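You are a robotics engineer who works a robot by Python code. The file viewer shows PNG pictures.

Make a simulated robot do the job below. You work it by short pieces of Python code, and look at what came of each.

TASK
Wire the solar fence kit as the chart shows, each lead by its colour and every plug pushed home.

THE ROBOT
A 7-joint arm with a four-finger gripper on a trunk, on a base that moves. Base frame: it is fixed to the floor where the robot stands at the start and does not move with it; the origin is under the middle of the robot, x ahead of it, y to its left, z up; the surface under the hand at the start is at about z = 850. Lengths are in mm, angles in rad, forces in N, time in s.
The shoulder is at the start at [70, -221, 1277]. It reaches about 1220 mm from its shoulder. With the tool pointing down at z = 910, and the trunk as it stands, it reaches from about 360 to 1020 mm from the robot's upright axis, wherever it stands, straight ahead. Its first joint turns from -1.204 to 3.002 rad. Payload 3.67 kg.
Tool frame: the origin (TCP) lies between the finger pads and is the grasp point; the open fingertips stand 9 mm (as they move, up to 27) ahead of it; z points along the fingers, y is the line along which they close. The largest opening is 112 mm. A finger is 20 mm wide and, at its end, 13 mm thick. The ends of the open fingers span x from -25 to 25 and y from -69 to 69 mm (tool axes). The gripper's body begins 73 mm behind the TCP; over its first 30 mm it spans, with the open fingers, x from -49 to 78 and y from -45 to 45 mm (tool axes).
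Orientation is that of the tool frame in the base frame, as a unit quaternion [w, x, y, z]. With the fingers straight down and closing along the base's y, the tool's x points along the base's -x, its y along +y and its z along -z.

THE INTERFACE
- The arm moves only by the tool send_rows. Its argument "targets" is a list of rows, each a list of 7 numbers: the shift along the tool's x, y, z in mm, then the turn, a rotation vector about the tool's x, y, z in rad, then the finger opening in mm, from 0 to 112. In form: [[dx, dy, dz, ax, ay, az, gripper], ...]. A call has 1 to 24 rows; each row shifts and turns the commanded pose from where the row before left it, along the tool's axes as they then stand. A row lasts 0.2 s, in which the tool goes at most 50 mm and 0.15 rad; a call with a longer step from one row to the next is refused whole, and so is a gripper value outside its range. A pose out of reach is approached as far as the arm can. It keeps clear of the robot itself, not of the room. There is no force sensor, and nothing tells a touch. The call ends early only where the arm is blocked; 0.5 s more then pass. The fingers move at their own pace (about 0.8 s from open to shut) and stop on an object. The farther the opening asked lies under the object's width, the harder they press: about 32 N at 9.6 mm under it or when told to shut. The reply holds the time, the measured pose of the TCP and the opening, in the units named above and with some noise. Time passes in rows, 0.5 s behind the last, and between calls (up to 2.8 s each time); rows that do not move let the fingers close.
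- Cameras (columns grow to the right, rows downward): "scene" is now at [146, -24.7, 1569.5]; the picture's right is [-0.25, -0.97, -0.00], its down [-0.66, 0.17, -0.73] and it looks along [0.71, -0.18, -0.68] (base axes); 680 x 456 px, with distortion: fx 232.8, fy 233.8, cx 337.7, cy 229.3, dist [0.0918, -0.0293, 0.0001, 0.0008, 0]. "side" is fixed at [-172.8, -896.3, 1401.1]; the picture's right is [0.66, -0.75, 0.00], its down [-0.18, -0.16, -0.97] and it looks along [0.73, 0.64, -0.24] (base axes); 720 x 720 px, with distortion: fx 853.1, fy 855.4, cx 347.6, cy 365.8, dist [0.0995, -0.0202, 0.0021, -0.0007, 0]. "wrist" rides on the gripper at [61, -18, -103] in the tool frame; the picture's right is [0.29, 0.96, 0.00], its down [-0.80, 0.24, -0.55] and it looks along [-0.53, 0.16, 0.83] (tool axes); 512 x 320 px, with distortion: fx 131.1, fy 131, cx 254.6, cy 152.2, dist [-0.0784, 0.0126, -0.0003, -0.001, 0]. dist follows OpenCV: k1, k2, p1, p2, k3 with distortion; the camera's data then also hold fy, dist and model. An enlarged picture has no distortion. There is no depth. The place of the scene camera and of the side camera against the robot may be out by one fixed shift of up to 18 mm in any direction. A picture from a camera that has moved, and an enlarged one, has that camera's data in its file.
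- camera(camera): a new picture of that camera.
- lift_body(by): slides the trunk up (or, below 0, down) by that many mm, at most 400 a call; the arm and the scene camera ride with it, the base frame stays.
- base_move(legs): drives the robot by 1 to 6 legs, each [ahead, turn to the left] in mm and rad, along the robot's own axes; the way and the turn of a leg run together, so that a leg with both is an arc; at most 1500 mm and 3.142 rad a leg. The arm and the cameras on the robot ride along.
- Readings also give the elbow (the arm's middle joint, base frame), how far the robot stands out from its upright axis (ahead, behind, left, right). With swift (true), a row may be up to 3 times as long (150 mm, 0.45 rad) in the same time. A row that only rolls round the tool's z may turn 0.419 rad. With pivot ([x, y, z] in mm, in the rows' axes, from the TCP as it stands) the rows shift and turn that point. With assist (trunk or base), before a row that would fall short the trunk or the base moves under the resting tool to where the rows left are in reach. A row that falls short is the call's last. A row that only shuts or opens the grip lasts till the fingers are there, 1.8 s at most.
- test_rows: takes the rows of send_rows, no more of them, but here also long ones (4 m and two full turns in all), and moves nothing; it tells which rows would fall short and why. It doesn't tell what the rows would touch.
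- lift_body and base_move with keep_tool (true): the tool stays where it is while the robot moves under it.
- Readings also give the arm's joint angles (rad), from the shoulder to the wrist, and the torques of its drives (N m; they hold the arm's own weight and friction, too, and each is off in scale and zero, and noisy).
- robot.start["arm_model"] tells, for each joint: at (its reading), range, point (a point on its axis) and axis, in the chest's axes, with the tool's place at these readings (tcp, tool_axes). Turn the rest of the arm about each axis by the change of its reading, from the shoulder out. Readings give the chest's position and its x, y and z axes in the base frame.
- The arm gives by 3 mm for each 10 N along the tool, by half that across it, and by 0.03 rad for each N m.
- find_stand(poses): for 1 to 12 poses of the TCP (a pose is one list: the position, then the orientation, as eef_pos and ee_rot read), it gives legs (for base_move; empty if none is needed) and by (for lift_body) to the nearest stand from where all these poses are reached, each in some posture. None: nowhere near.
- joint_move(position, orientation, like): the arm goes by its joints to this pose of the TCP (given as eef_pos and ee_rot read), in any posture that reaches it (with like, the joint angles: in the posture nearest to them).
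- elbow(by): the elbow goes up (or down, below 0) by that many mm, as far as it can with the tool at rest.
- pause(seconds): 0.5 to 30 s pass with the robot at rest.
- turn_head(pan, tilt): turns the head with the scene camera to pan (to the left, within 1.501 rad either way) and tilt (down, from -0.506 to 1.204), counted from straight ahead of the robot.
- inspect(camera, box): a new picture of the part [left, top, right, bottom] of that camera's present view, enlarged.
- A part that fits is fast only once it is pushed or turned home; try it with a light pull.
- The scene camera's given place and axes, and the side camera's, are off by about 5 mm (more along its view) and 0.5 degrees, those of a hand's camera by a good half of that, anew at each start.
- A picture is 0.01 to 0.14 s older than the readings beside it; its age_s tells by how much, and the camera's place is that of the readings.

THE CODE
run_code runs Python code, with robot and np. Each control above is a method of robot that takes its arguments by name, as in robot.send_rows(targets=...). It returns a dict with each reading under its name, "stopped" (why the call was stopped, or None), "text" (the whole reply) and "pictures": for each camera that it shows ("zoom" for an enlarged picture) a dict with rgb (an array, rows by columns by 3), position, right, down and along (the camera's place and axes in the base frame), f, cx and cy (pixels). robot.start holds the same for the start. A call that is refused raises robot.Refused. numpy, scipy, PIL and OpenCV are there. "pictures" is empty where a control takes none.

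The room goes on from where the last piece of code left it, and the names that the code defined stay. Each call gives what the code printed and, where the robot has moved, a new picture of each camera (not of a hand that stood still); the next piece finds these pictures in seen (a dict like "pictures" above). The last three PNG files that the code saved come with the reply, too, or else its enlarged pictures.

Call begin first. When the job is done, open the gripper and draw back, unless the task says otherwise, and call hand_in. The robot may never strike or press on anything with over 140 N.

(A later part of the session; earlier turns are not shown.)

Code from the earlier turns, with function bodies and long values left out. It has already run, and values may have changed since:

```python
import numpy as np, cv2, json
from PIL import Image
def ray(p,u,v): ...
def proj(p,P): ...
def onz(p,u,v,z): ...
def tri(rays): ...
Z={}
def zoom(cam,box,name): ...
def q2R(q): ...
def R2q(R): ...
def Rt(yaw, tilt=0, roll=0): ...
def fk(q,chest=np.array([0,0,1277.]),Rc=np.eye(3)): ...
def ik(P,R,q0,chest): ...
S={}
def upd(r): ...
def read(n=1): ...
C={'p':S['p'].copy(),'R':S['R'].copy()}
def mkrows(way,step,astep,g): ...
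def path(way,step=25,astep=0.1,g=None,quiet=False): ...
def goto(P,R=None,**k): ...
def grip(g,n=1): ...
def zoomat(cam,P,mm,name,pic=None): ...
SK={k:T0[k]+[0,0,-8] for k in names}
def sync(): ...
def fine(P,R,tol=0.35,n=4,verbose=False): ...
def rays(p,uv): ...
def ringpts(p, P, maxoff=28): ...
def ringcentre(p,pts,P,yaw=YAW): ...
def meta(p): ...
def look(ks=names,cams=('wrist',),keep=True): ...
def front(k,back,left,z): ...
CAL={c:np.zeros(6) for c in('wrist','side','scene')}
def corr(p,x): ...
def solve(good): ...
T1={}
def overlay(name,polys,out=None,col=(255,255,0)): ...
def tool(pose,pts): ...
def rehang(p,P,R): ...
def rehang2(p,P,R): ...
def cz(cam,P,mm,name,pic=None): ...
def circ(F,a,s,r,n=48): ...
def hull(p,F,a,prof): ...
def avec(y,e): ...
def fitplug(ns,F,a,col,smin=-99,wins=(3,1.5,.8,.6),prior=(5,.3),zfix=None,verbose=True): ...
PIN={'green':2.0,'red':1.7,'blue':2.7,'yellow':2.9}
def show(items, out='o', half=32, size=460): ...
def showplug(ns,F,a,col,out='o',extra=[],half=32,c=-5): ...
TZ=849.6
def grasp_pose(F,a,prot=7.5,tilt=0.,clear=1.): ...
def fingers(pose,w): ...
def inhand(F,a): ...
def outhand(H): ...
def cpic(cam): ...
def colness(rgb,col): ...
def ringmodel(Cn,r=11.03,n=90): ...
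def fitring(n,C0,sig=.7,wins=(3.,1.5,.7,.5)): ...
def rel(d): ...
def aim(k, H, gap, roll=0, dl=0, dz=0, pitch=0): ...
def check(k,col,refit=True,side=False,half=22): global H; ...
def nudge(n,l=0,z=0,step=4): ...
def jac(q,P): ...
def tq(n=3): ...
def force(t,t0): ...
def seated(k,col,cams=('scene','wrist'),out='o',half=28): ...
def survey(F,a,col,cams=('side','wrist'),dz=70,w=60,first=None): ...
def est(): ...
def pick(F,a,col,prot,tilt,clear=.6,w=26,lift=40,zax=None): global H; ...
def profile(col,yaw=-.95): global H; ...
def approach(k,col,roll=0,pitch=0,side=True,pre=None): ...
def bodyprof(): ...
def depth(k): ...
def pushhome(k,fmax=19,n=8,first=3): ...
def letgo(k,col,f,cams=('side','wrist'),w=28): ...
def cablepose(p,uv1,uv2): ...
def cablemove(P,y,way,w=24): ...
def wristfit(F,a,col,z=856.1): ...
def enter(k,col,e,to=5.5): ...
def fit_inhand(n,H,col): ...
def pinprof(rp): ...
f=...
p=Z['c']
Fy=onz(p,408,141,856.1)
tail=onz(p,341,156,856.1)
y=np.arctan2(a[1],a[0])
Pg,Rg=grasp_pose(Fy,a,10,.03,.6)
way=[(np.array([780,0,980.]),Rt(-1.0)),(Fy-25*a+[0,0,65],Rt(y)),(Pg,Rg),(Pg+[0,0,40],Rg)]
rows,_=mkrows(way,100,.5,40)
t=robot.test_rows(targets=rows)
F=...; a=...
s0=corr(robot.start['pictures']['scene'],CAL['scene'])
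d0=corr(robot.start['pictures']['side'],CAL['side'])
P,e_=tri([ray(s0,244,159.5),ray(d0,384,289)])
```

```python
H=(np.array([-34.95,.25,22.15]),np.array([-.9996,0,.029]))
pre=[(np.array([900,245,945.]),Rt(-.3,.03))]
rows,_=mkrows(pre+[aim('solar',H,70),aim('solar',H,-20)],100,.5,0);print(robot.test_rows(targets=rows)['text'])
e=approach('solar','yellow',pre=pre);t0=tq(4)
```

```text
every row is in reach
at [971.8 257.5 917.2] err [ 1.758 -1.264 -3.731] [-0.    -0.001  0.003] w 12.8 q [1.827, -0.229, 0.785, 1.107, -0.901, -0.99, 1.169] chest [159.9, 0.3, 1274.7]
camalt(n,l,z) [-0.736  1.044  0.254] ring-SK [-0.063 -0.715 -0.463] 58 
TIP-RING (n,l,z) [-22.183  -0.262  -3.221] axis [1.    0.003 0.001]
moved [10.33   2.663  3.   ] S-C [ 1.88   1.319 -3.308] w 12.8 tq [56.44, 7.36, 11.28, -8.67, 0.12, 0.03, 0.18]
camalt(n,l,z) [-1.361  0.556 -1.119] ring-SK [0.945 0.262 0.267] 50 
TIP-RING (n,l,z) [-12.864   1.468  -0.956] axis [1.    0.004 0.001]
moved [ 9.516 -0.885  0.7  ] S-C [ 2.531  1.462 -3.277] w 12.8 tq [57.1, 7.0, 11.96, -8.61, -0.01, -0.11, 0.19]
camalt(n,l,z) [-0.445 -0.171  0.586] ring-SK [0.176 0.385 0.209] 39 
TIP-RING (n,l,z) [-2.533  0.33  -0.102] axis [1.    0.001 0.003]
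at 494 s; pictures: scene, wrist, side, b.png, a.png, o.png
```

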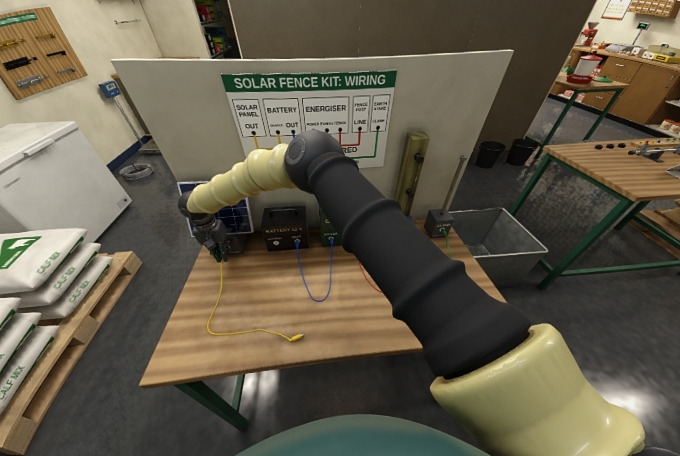

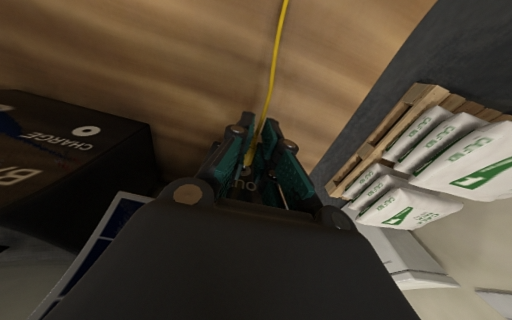

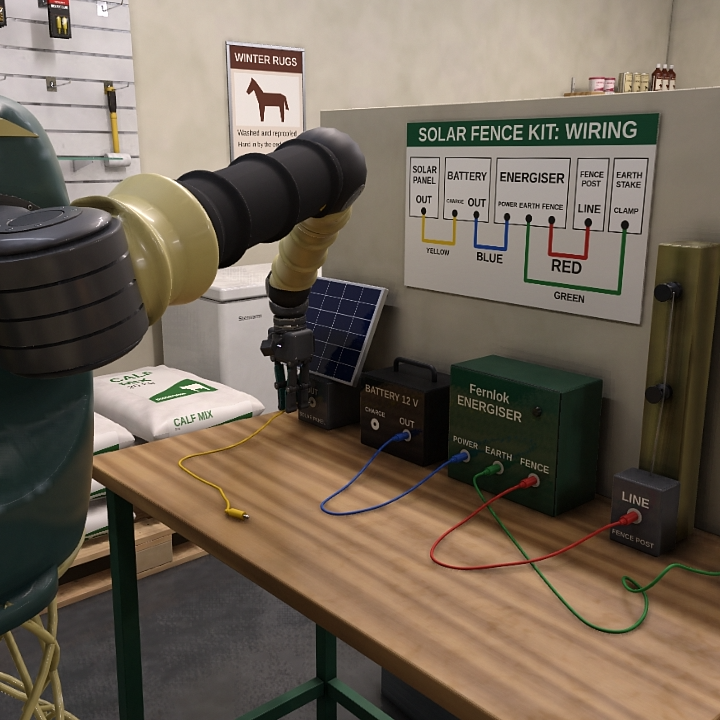

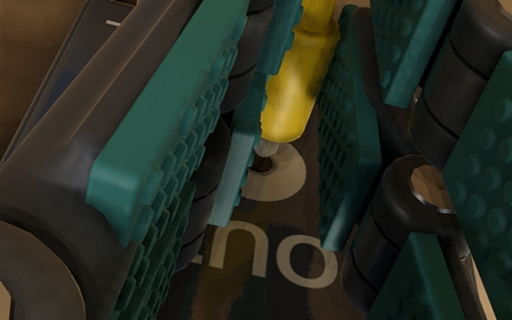

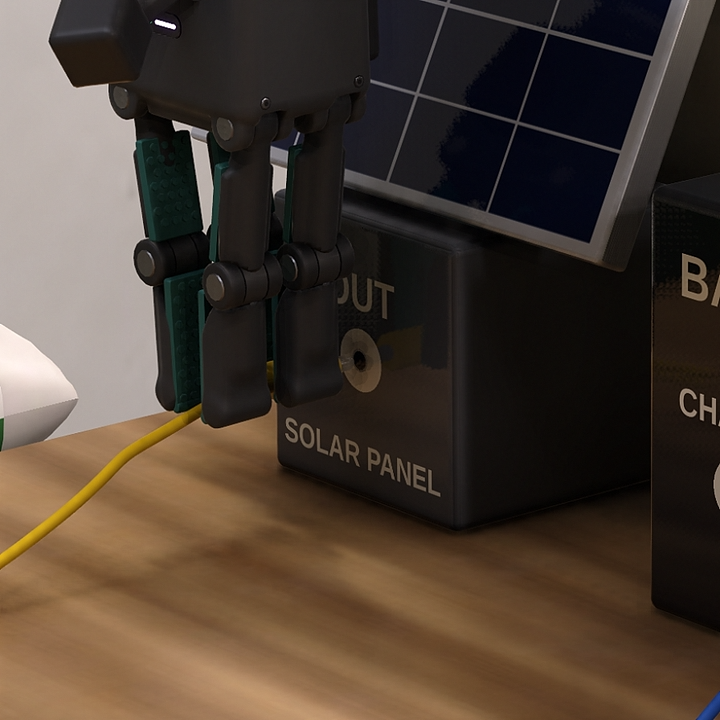

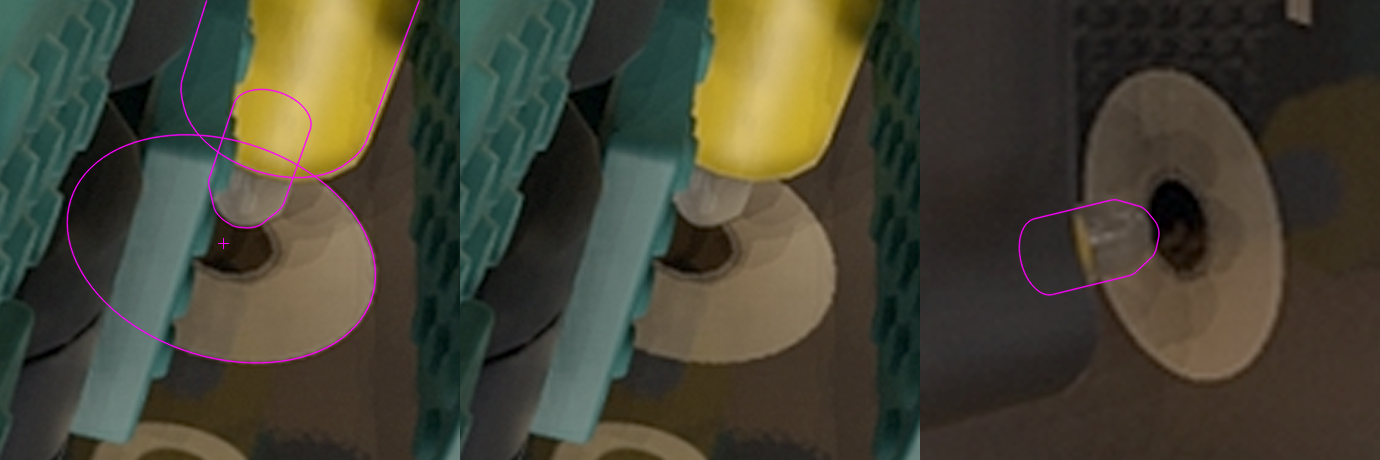

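```python
nudge(2,-.2,0,step=1.5);e=check('solar','yellow',refit=False,half=16,side=True);Image.open('o.png').save('o1.png')
assert abs(e[1])<.9 and abs(e[2])<1.0
nudge(4,-e[1]*.3,-e[2]*.3,step=1.2);f=force(tq(3),t0)[0];print(f)
if f[0]<6.5:
    f=pushhome('solar',n=9,first=2);e=check('solar','yellow',refit=False,half=16,side=True);Image.open('o1.png').save('o1.png');Image.open('o.png').save('o.png')
```

```text
moved [-0.737 -0.507  1.2  ] S-C [-0.431  1.324 -2.077] w 12.8 tq [56.09, 6.1, 11.36, -9.15, 0.1, -0.3, 0.14]
camalt(n,l,z) [ 1.615 -0.822 -0.373] ring-SK [-1.424  1.022  0.52 ] 40 
TIP-RING (n,l,z) [-1.937 -0.512  0.702] axis [1.    0.005 0.001]
moved [ 6.079 -0.863 -0.5  ] S-C [ 1.648  0.308 -2.366] w 12.8 tq [57.17, 8.76, 10.31, -10.12, -0.34, 0.03, 0.08]
[ 2.54  -0.592  0.334]
depth [ 3.4 -0.  -0.3] F [ 5.  -0.8  1.1] res [ 0.7  0.3 -0.2  0.4 -0.   0.   0.1] 12.8
depth [ 4.  -0.7  0.2] F [6.5 0.5 0. ] res [ 0.  -0.1  0.1  0.1 -0.   0.   0.1] 12.8
depth [4.9 0.4 0.5] F [10.6  0.6 -3.1] res [ 0.2 -0.3  0.1  0.3 -0.1  0.   0. ] 12.8
depth [ 7.3 -0.5  0.5] F [ 9.1 -0.5 -4.6] res [ 0.3  0.1  0.3  0.5 -0.1  0.  -0. ] 12.8
depth [ 9.4 -0.   1.5] F [ 9.4 -0.5 -5.7] res [ 0.5 -0.6  0.   0.4 -0.1  0.   0.1] 12.8
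depth [ 9.2 -0.  -0.4] F [15.4  3.6 -3.3] res [ 0.5 -0.4  0.   0.4 -0.   0.   0.1] 12.8
depth [ 9.2 -0.1 -0.5] F [20.9  4.4 -5.5] res [ 0.4 -0.5  0.2  0.5 -0.1 -0.  -0. ] 12.8
camalt(n,l,z) [-0.426  0.417  0.013] ring-SK [ 0.01  -0.089 -1.11 ] 13 
TIP-RING (n,l,z) [ 9.39  -0.229  0.57 ] axis [ 1.    -0.003 -0.005]
at 506 s; pictures: scene, wrist, side, a.png, o1.png, o.png
```

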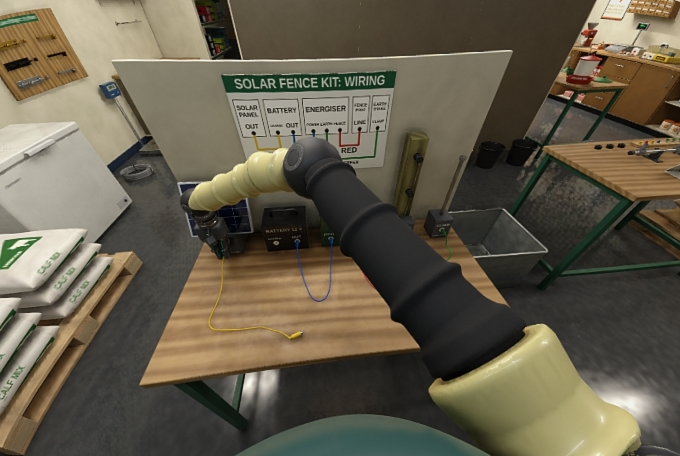

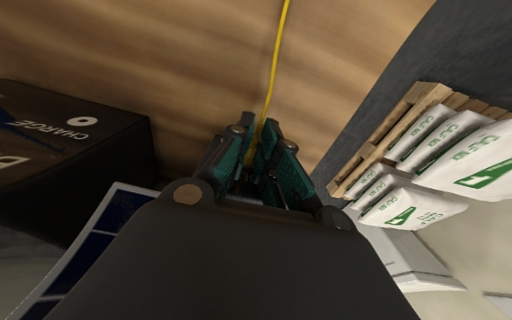

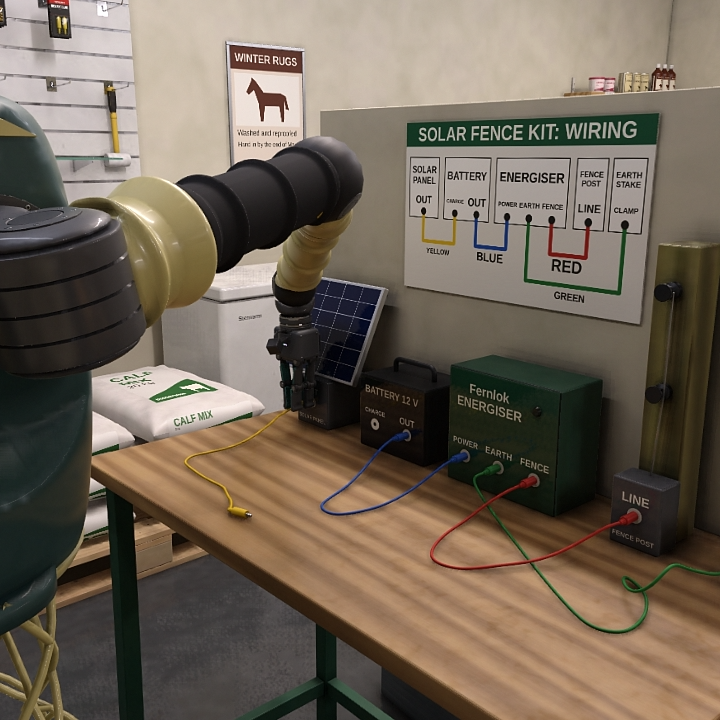

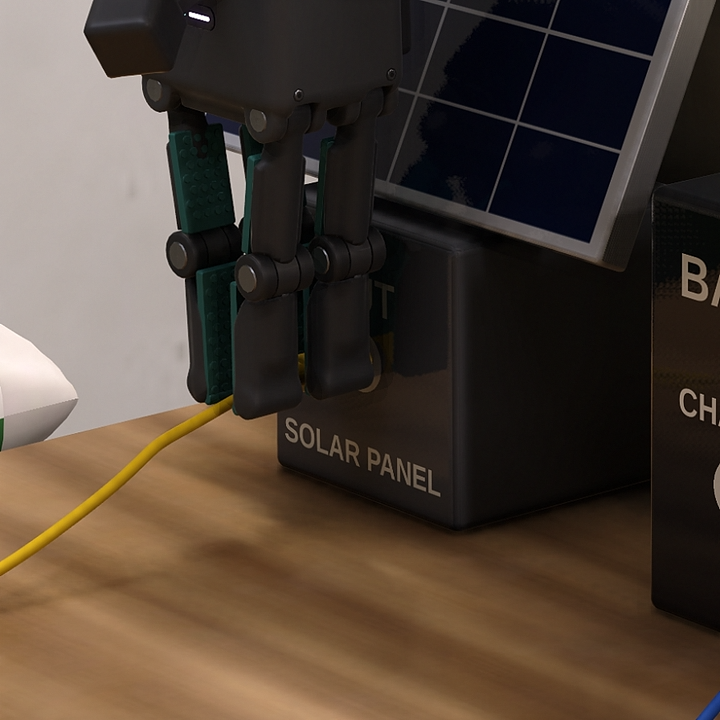

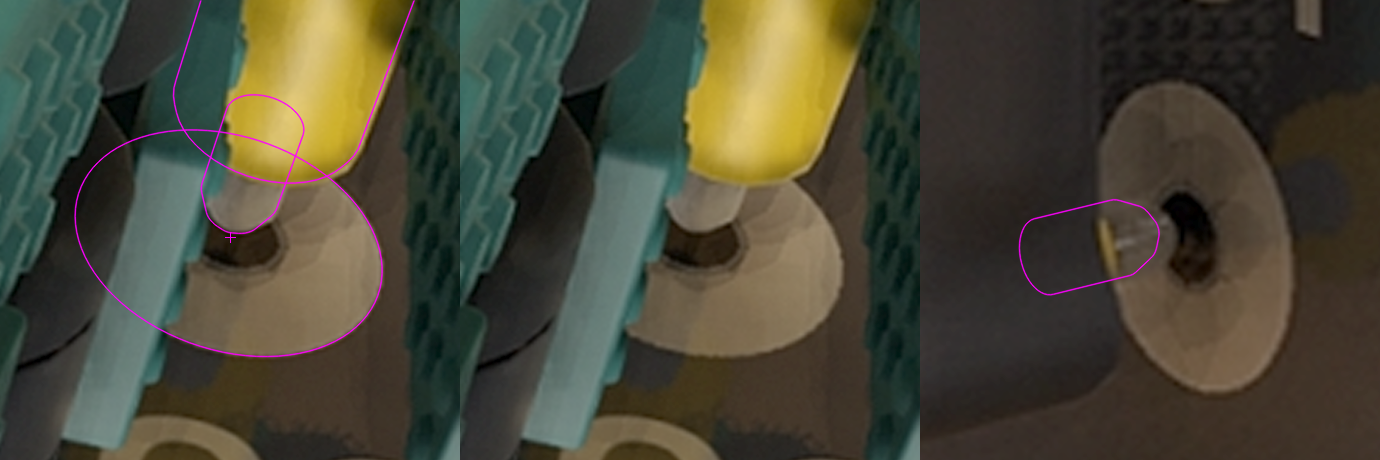

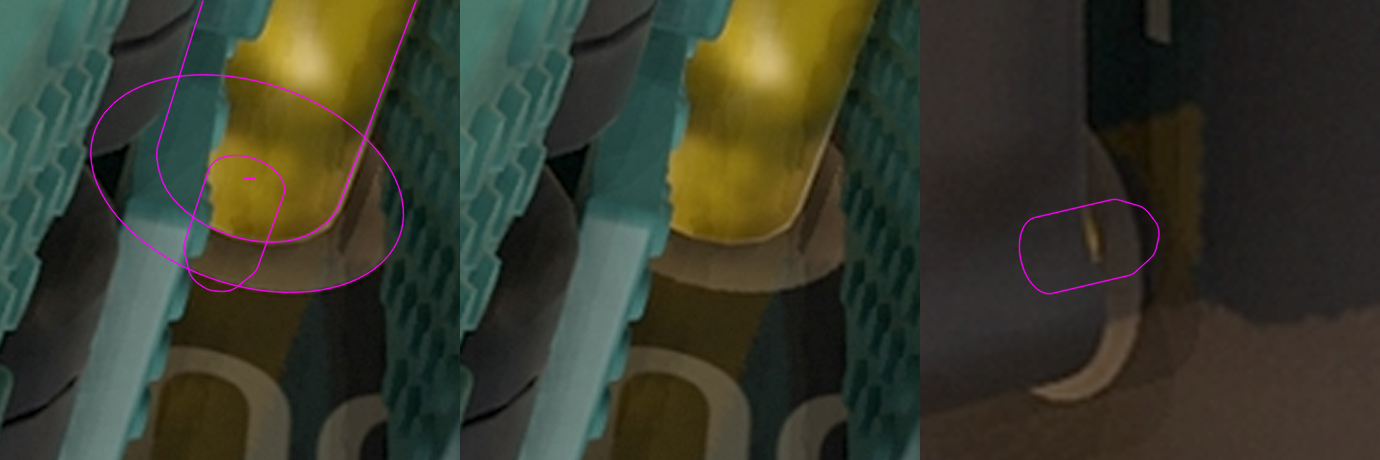

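```python
letgo('solar','yellow',f)
goto([830,60,1010],Rt(-.5,0,0),step=22,astep=.08);r=upd(robot.elbow(by=60));read(1);print(r['joint angles'])
cz('scene',[660,40,856],110,'c');cz('side',[660,40,856],80,'a')
```

```text
pull [-3.8 -1.8 -0.8] [10.2 -0.7 -0.7]
w 27.5
at [972.7 257.  994.4] err [ 4.702 -1.178 -4.235] [-0.006  0.001  0.001] w 27.5 q [1.913, -0.201, 0.838, 1.138, -0.874, -1.066, 1.164] chest [159.7, -0.3, 1279.1]
at [ 833.8   60.5 1007.6] err [ 3.8  0.5 -2.4] [ 0.001 -0.002  0.003] w 27.5 q [2.211, 0.075, 0.674, 1.831, -0.906, -0.749, 1.641] chest [159.6, -1.4, 1277.1]
[2.384, -0.22, 0.393, 1.829, -0.23, -0.548, 1.124]
at 517 s; pictures: scene, wrist, side, o.png, c.png, a.png
```

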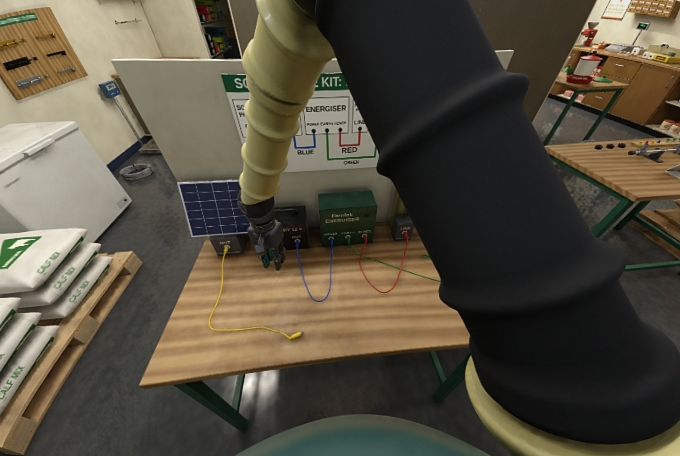

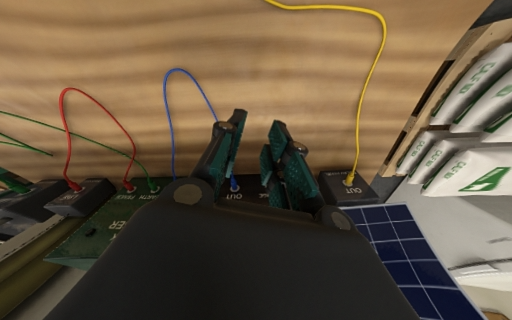

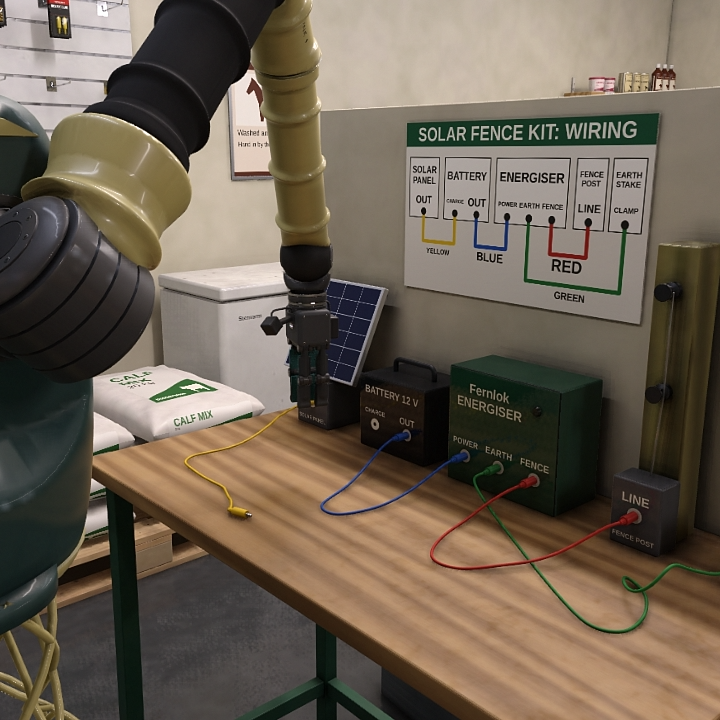

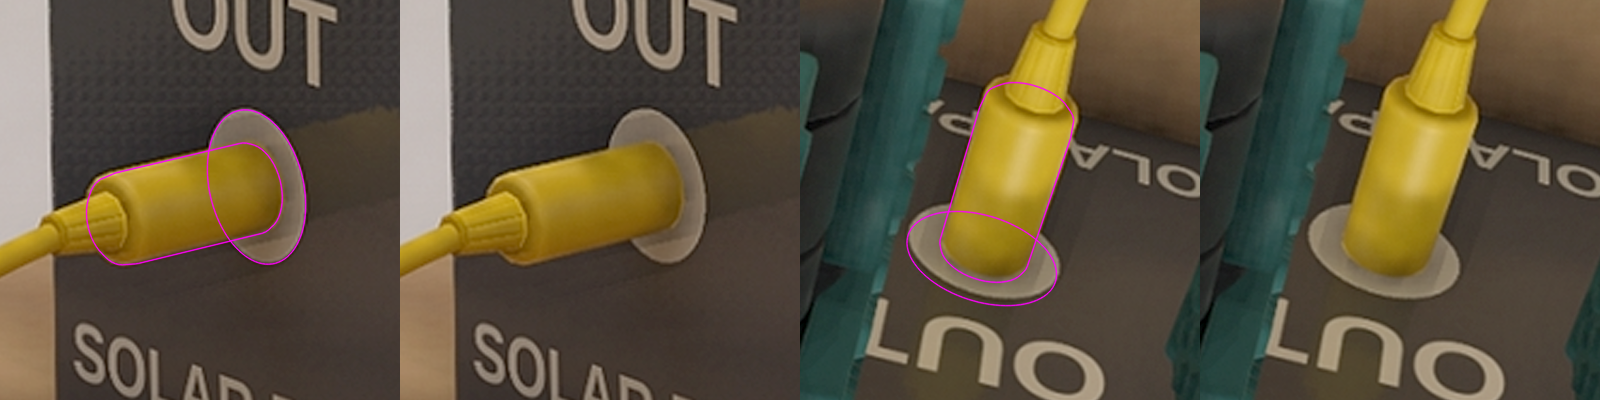

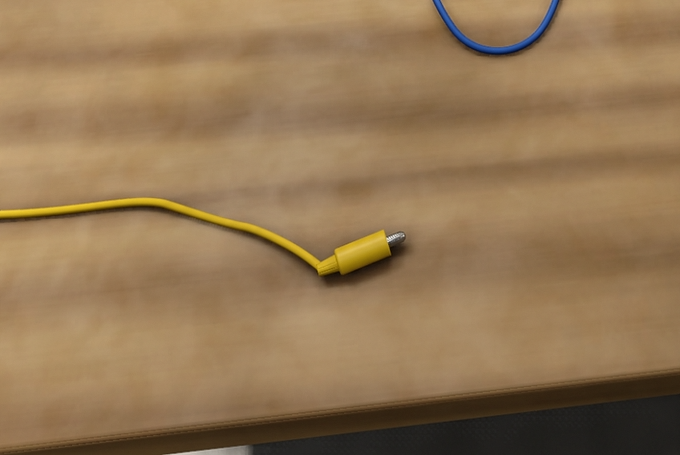

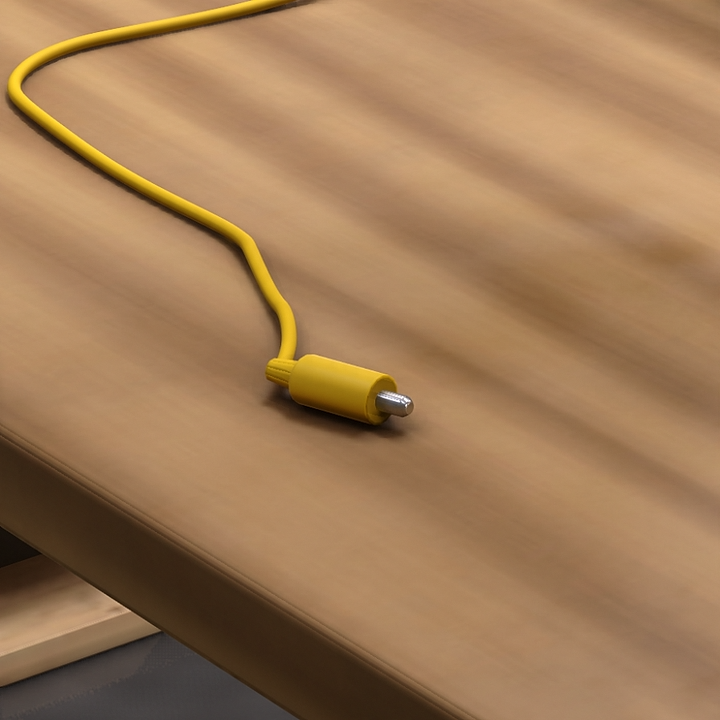

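```python
p=Z['c'];Fy=onz(p,388,243,856.1);tail=onz(p,319,269,856.1);a=Fy-tail;print(Fy,np.linalg.norm(a));a/=np.linalg.norm(a);y=np.arctan2(a[1],a[0]);print(y)
Pf=Fy+2*a;Pf[2]=TZ+27.8;Rf=Rt(y+np.pi)
way=[(np.array([740,30,980.]),Rt(.7)),(Pf+[0,0,45],Rf)]
rows,_=mkrows(way+[(Pf,Rf),(np.array([770,48,900.]),Rt(-.85+np.pi))],100,.5,30);t=robot.test_rows(targets=rows);print(t['text'])
if 'every row' in t['text']:
    path(way,step=22,astep=.13,g=30);read(1);F,a=wristfit(Fy,a,'yellow');print(F,a)
```

```text
[647.117  16.202 856.1  ] 35.44353991538544
-1.4458070535513714
every row is in reach
at [650.7  12.5 918.1] err [ 3.334 -1.718 -4.3  ] [-0.004  0.001  0.002] w 29.7 q [2.318, -0.154, 0.478, 2.243, -1.22, -0.269, -0.052] chest [159.7, -1.8, 1276.8]
fit F [647.14  15.94 856.38] yaw,el [-1.418 -0.001] grow -0.29 n {'b': 76} med 0.06
[646.862  16.565 856.101] [ 0.153 -0.988 -0.001]
at 521 s; pictures: scene, wrist, side, b.png, o.png
```

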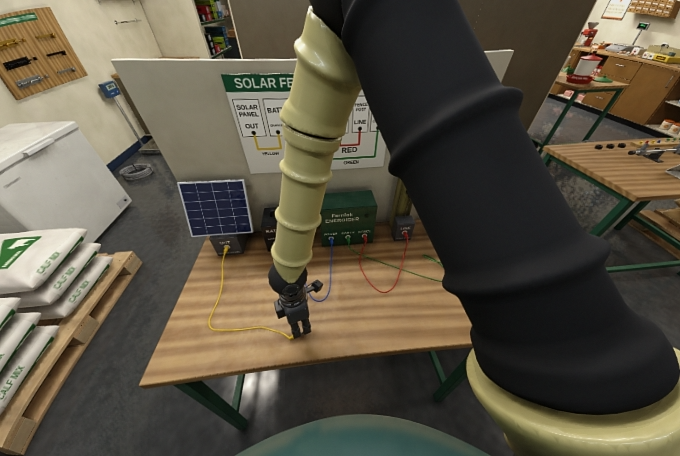

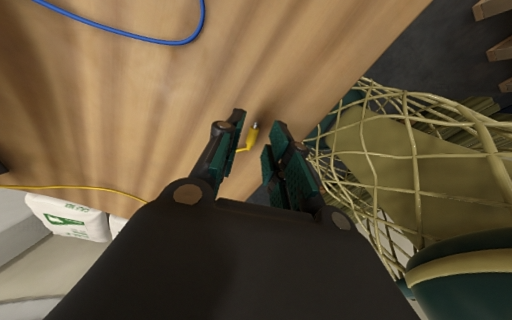

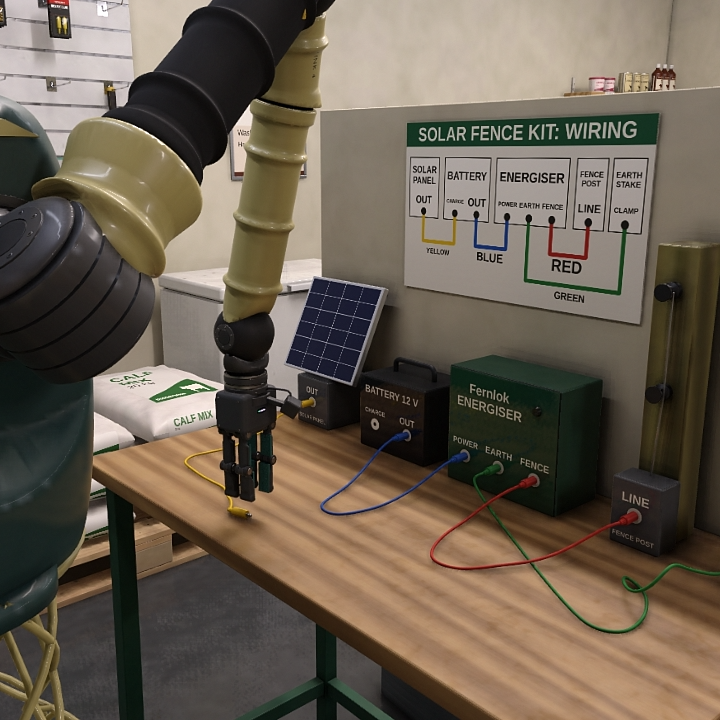

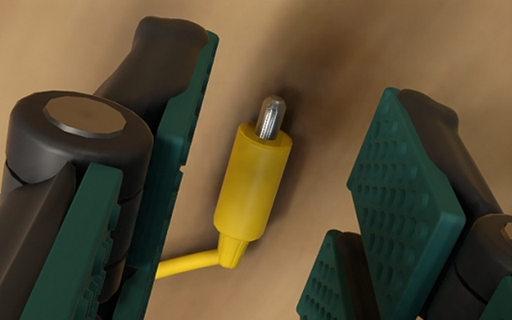

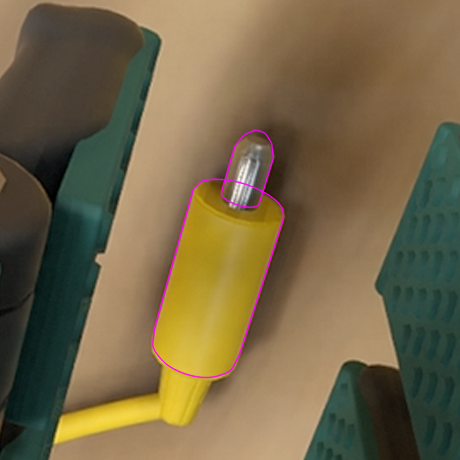

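```python
y=np.arctan2(a[1],a[0]);Pf=F+2*avec(y,0);Pf[2]=TZ+27.8;Rf=Rt(y+np.pi)
C['p']=C['p']+.85*(est()-C['p'])
goto(Pf+[0,0,8],Rf,step=7,g=26);e=est()-C['p'];goto(Pf-e*.8,Rf,step=3);print(est()-Pf)
grip(17);grip(0,2);z=C['p'][2]
path([(C['p']+[0,0,30],None),(np.array([720,25,z+40]),Rt(-1.0+np.pi)),(np.array([790,45,z+35]),Rt(-.7+np.pi)),(np.array([790,45,z+1.5]),None)],step=10,astep=.07)
cz('scene',[740,90,856],130,'c3')
grip(26,2);goto(C['p']+[0,0,60],None,step=12);read(1)
cz('scene',[740,90,856],130,'c');cz('side',[770,60,856],80,'a')
```

```text
at [647.8  14.6 884.9] err [ 0.633  0.011 -0.5  ] [-0.003  0.005  0.005] w 25.4 q [2.279, -0.239, 0.424, 2.22, -1.285, -0.182, 0.003] chest [159.4, 0.4, 1277.0]
at [647.1  14.3 879.1] err [ 0.955 -0.113  1.147] [-0.003  0.005  0.005] w 25.4 q [2.276, -0.269, 0.41, 2.217, -1.292, -0.152, 0.023] chest [159.3, 0.3, 1277.0]
[-0.472  0.52   1.609]
w 16.5
w 12.9
at [792.4  46.4 881.8] err [2.4   1.4   2.347] [-0.006  0.002 -0.   ] w 12.9 q [2.03, 0.07, 0.635, 1.885, -1.218, -0.639, -1.042] chest [158.8, -1.3, 1276.8]
w 25.4
at [791.4  45.9 940.3] err [1.4   0.9   0.847] [-0.004 -0.001 -0.   ] w 25.4 q [2.103, 0.12, 0.696, 1.92, -1.161, -0.716, -1.084] chest [158.9, -1.5, 1276.9]
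at 533 s; pictures: scene, wrist, side, c3.png, c.png, a.png
```

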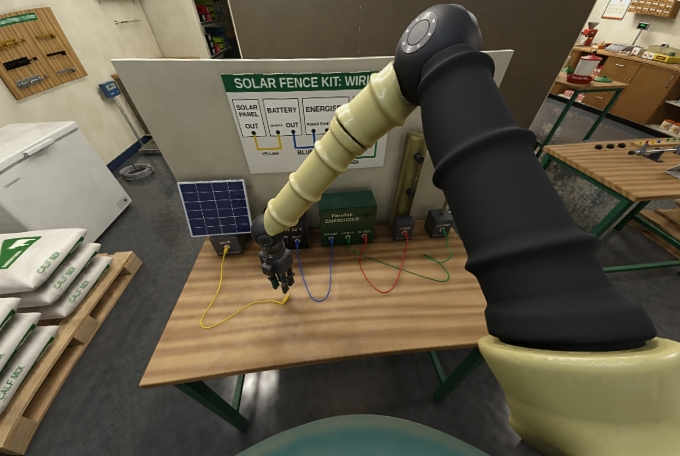

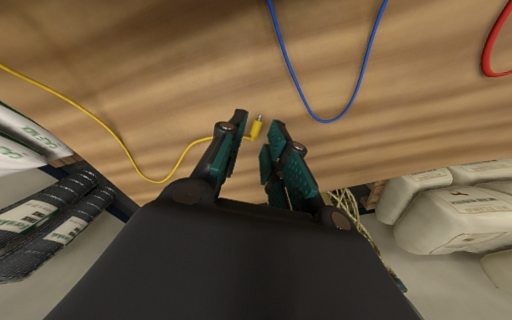

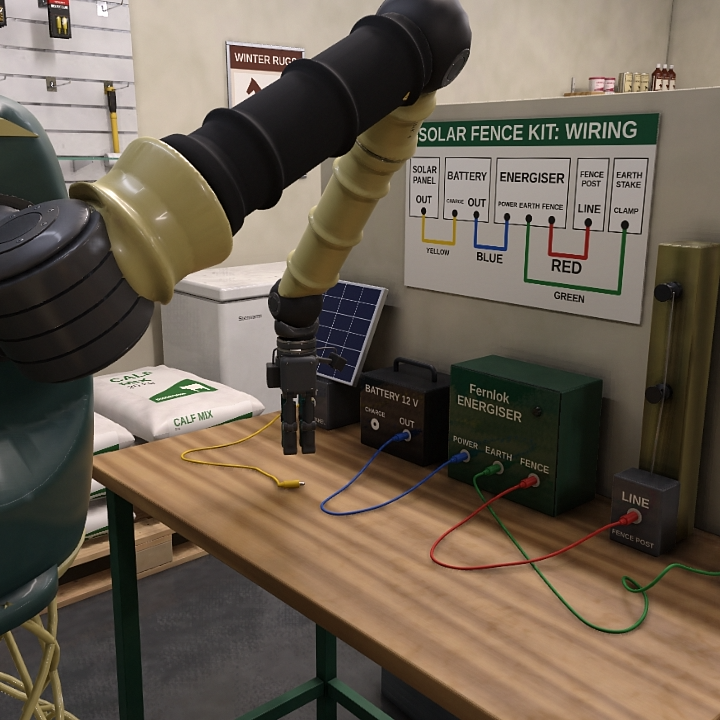

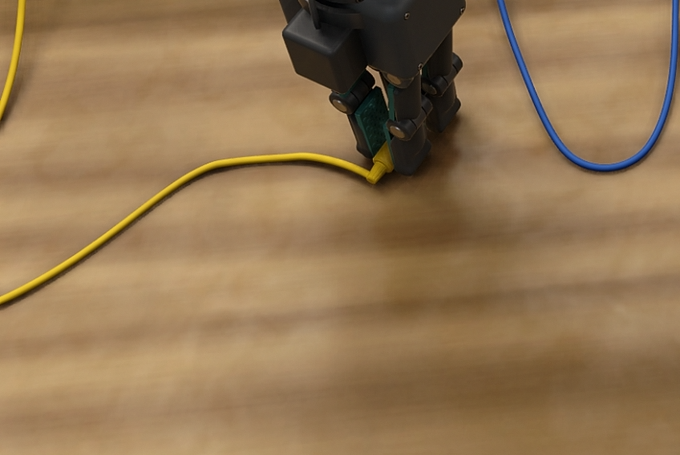

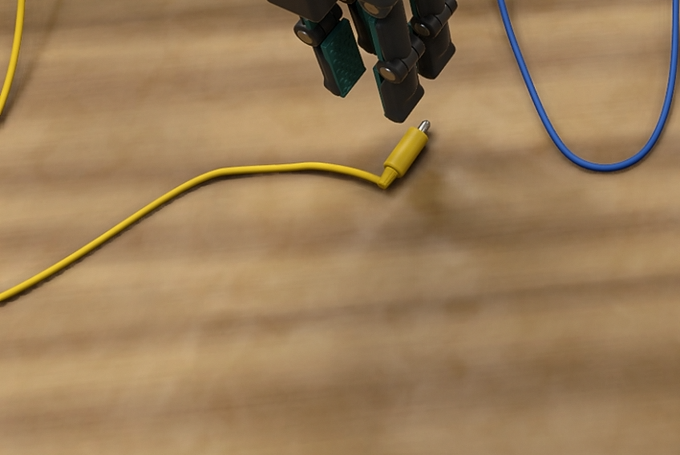

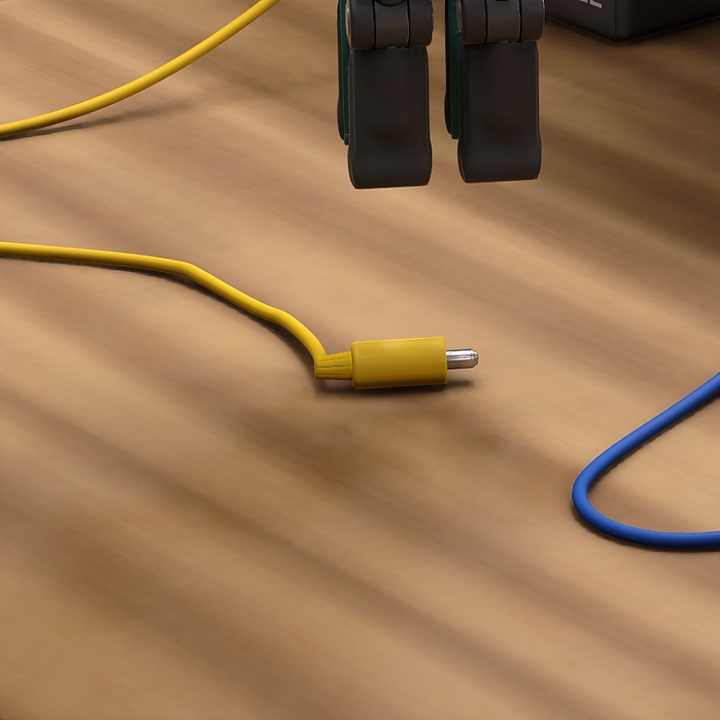

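```python
p=Z['c'];Fy=onz(p,418,133,856.1);tail=onz(p,383,187,856.1);a=Fy-tail;print(Fy,np.linalg.norm(a));a/=np.linalg.norm(a);y=np.arctan2(a[1],a[0]);print(y)
goto([790,45,960],Rt(.9),astep=.13);goto(Fy-25*a+[0,0,65],Rt(y),astep=.13,g=50);read(1)
F,a=wristfit(Fy,a,'yellow');print(F,a)
lat=np.array([-a[1],a[0],0])
cab=[onz(p,*uv,z) for uv,z in[((378,180),856),((360,173),855),((340,168),854),((320,165),853),((300,166),853)]]
print([(round(float((c-F)@a),1),round(float((c-F)@lat),1)) for c in cab])
cz('wrist',F-30*a+10*lat,60,'b')
Pg,Rg=grasp_pose(F,a,10,.03,.6)
show([('b',F-30*a+8*lat,[proj(Z['b'],np.array([F+s*a+l*lat-[0,0,3] for s,l in[(s0,l0),(s0-20,l0),(s0-20,l0+13),(s0,l0+13)]])+(S['p']-est())) for s0 in(-12,-42) for l0 in(10,-23)])],'o',half=42,size=700)
```

```text
[788.081  41.745 856.1  ] 36.730245866833144
-0.6439293263407483
at [790.1  45.6 960.6] err [0.1 0.6 0.6] [-0.006 -0.001 -0.   ] w 25.4 q [2.279, -0.082, 0.504, 1.93, -0.726, -0.511, 0.157] chest [158.9, -1.3, 1277.0]
at [769.4  58.4 922.2] err [1.313 1.647 1.1  ] [-0.004  0.001 -0.001] w 49.6 q [2.318, -0.304, 0.367, 1.95, -0.23, -0.34, 1.328] chest [160.4, -1.0, 1276.4]
fit F [787.27  40.76 855.72] yaw,el [-0.692  0.   ] grow 0.07 n {'b': 81} med 0.04
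[786.806  40.229 856.101] [ 0.77  -0.638  0.   ]
[(-34.3, 5.3), (-34.6, 17.5), (-36.4, 30.1), (-39.3, 42.0), (-44.6, 51.8)]
at 538 s; pictures: scene, wrist, side, b.png, o.png
```

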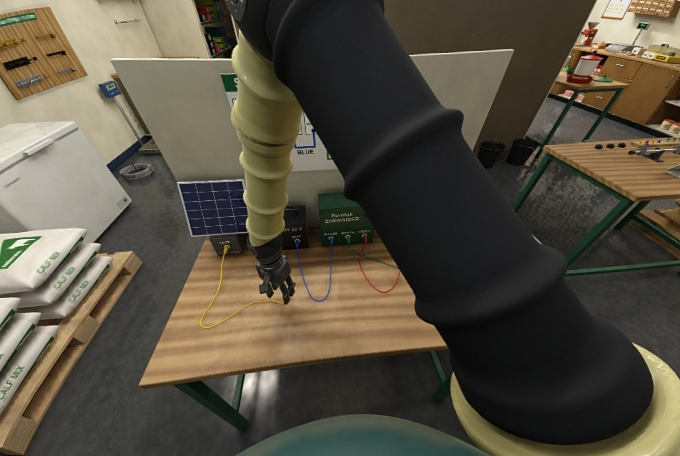

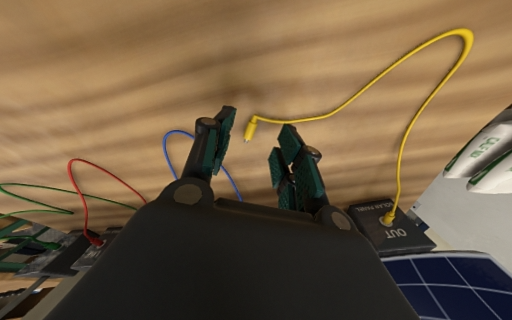

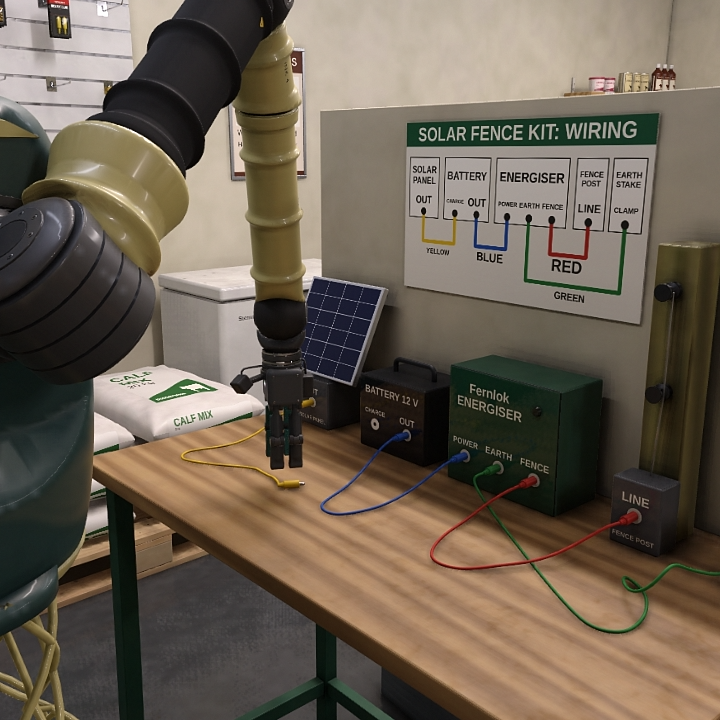

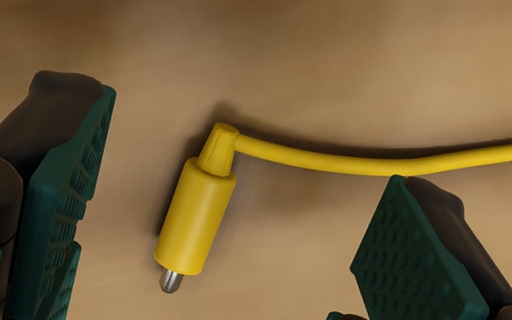

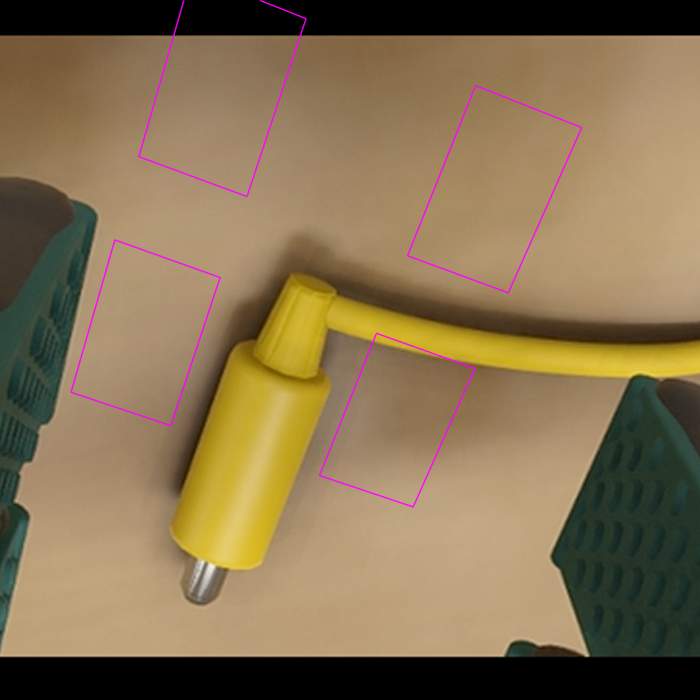

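```python
pick(F,a,'yellow',8.8,.03,w=23,lift=40)
Fh,ah=outhand(H);d=S['p']-est();cz('side',Fh,40,'a');Z['a']['position']=Z['a']['position']+d
show([(n,Fh-3*ah,[hull(Z[n],Fh,ah,bodyprof()),hull(Z[n],Fh,ah,pinprof(2.7))]+([proj(Z[n],q) for q in fingers((S['p'],S['R']),13)] if n=='a' else [])) for n in 'ab'],'o',half=25,size=640)
```

```text
fit F [786.37  40.57 855.9 ] yaw,el [-0.691  0.   ] grow 0.14 n {'b': 79} med 0.05
offsets [ 1.136 -0.922  0.91 ] [ 0.136 -0.16  -0.041] visual [-1.067 -0.234  0.   ]
down err [-1.259 -0.415  1.272] tq [45.36, 9.83, 6.81, -4.75, 0.29, -0.25, 0.0]
w 16.8
w 12.9
fit F [788.79  39.25 896.33] yaw,el [-0.724 -0.002] grow -0.07 n {'b': 37} med 0.09
axis jump, kept old
w 12.9 H [-33.873   0.45   23.315] (array([-33.873,   0.45 ,  23.315]), array([-1.  , -0.  ,  0.03]))
at 547 s; pictures: scene, wrist, side, b.png, a.png, o.png
```

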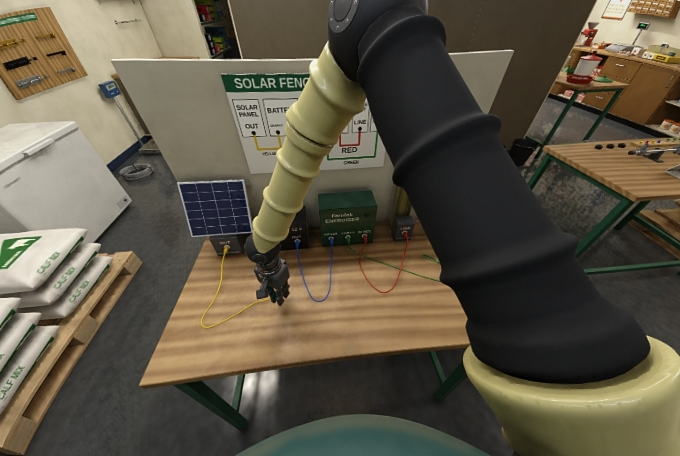

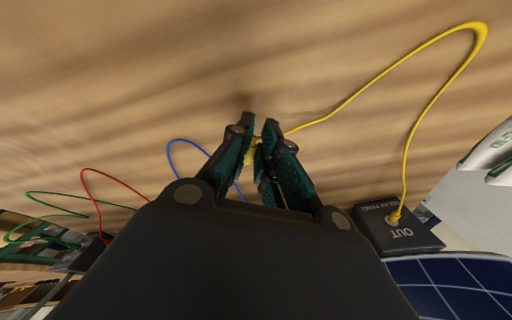

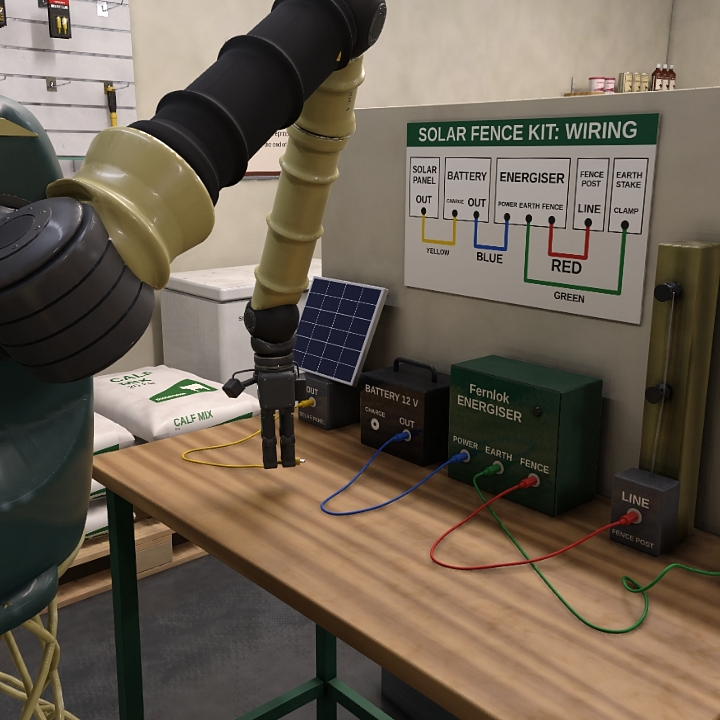

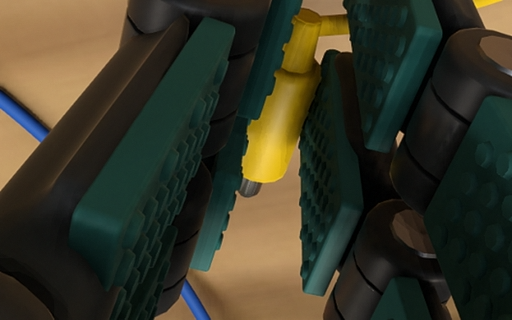

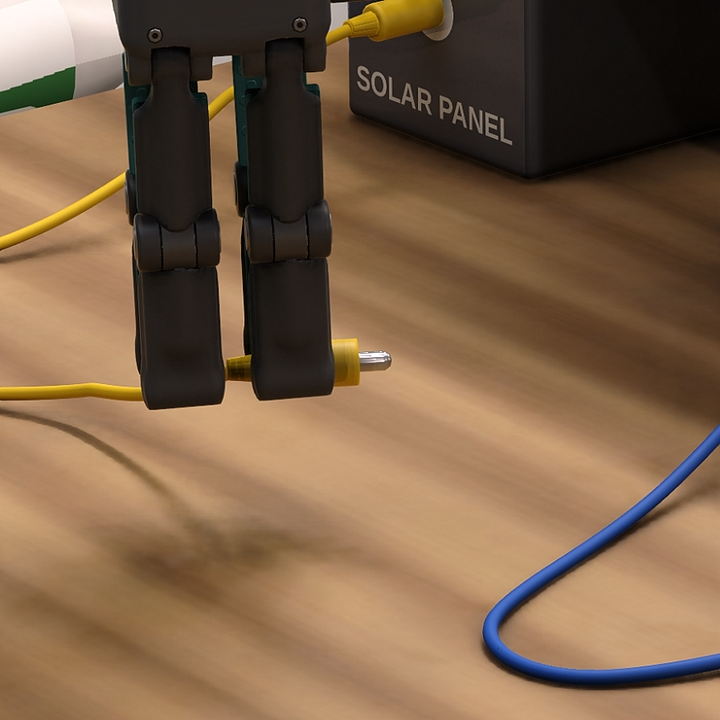

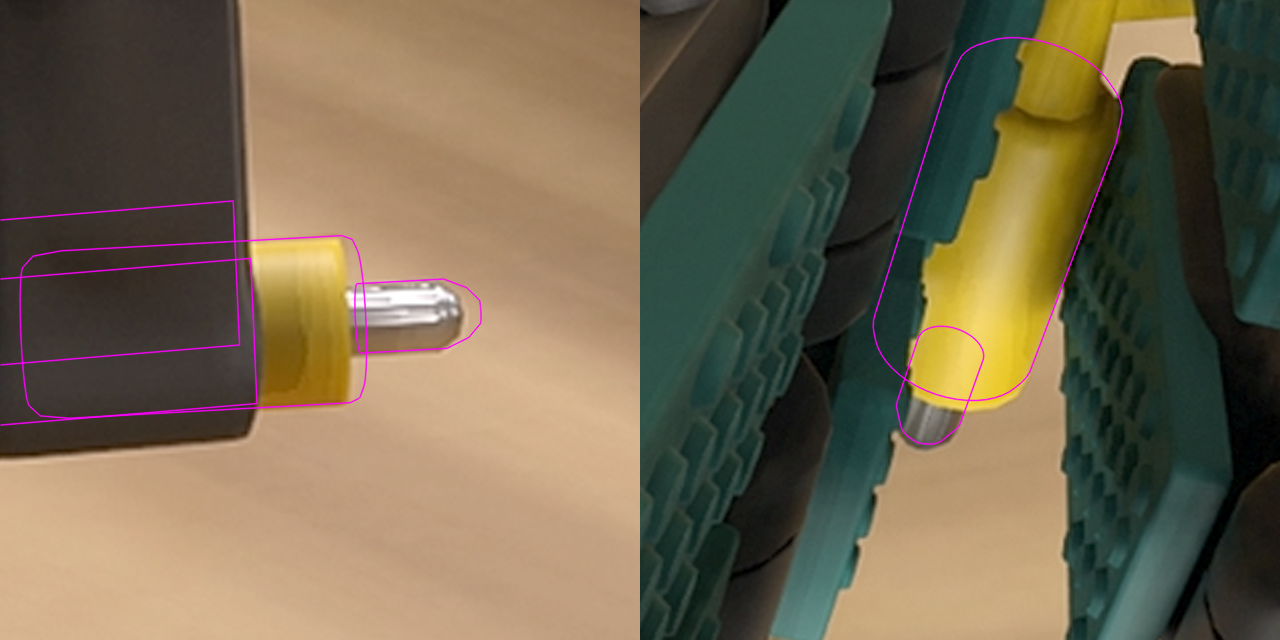

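```python
H=(np.array([-34.0,.4,22.85]),np.array([-.9996,0,.029]))
pre=[(np.array([820,70,950.]),Rt(-.45,.03))]
e=approach('charge','yellow',pre=pre);t0=tq(4)
```

```text
at [944.9  73.7 925.9] err [1.006 1.426 3.781] [-0.004 -0.003  0.003] w 12.9 q [1.96, 0.061, 0.712, 1.508, -1.018, -0.843, 1.201] chest [159.9, -0.9, 1275.0]
camalt(n,l,z) [ 0.146  0.338 -1.067] ring-SK [-0.23   0.107  1.168] 51 
TIP-RING (n,l,z) [-22.774   1.33    2.559] axis [1.    0.003 0.003]
moved [10.52  -0.845 -4.4  ] S-C [0.67  1.587 1.228] w 12.9 tq [55.18, 3.87, 12.29, -6.86, 0.15, -0.19, 0.08]
camalt(n,l,z) [-0.758  1.019  1.233] ring-SK [-0.298 -0.13  -0.715] 48 
TIP-RING (n,l,z) [-12.187   0.722   0.041] axis [1.    0.003 0.003]
moved [ 8.423 -2.452  0.4  ] S-C [ 0.907 -0.36   1.657] w 12.9 tq [55.94, 4.38, 12.54, -7.21, 0.03, -0.21, 0.01]
camalt(n,l,z) [-0.461  1.061 -0.267] ring-SK [-0.154 -0.469  0.395] 46 
TIP-RING (n,l,z) [-3.908 -1.391 -0.668] axis [1.    0.003 0.003]
at 556 s; pictures: scene, wrist, side, b.png, a.png, o.png
```

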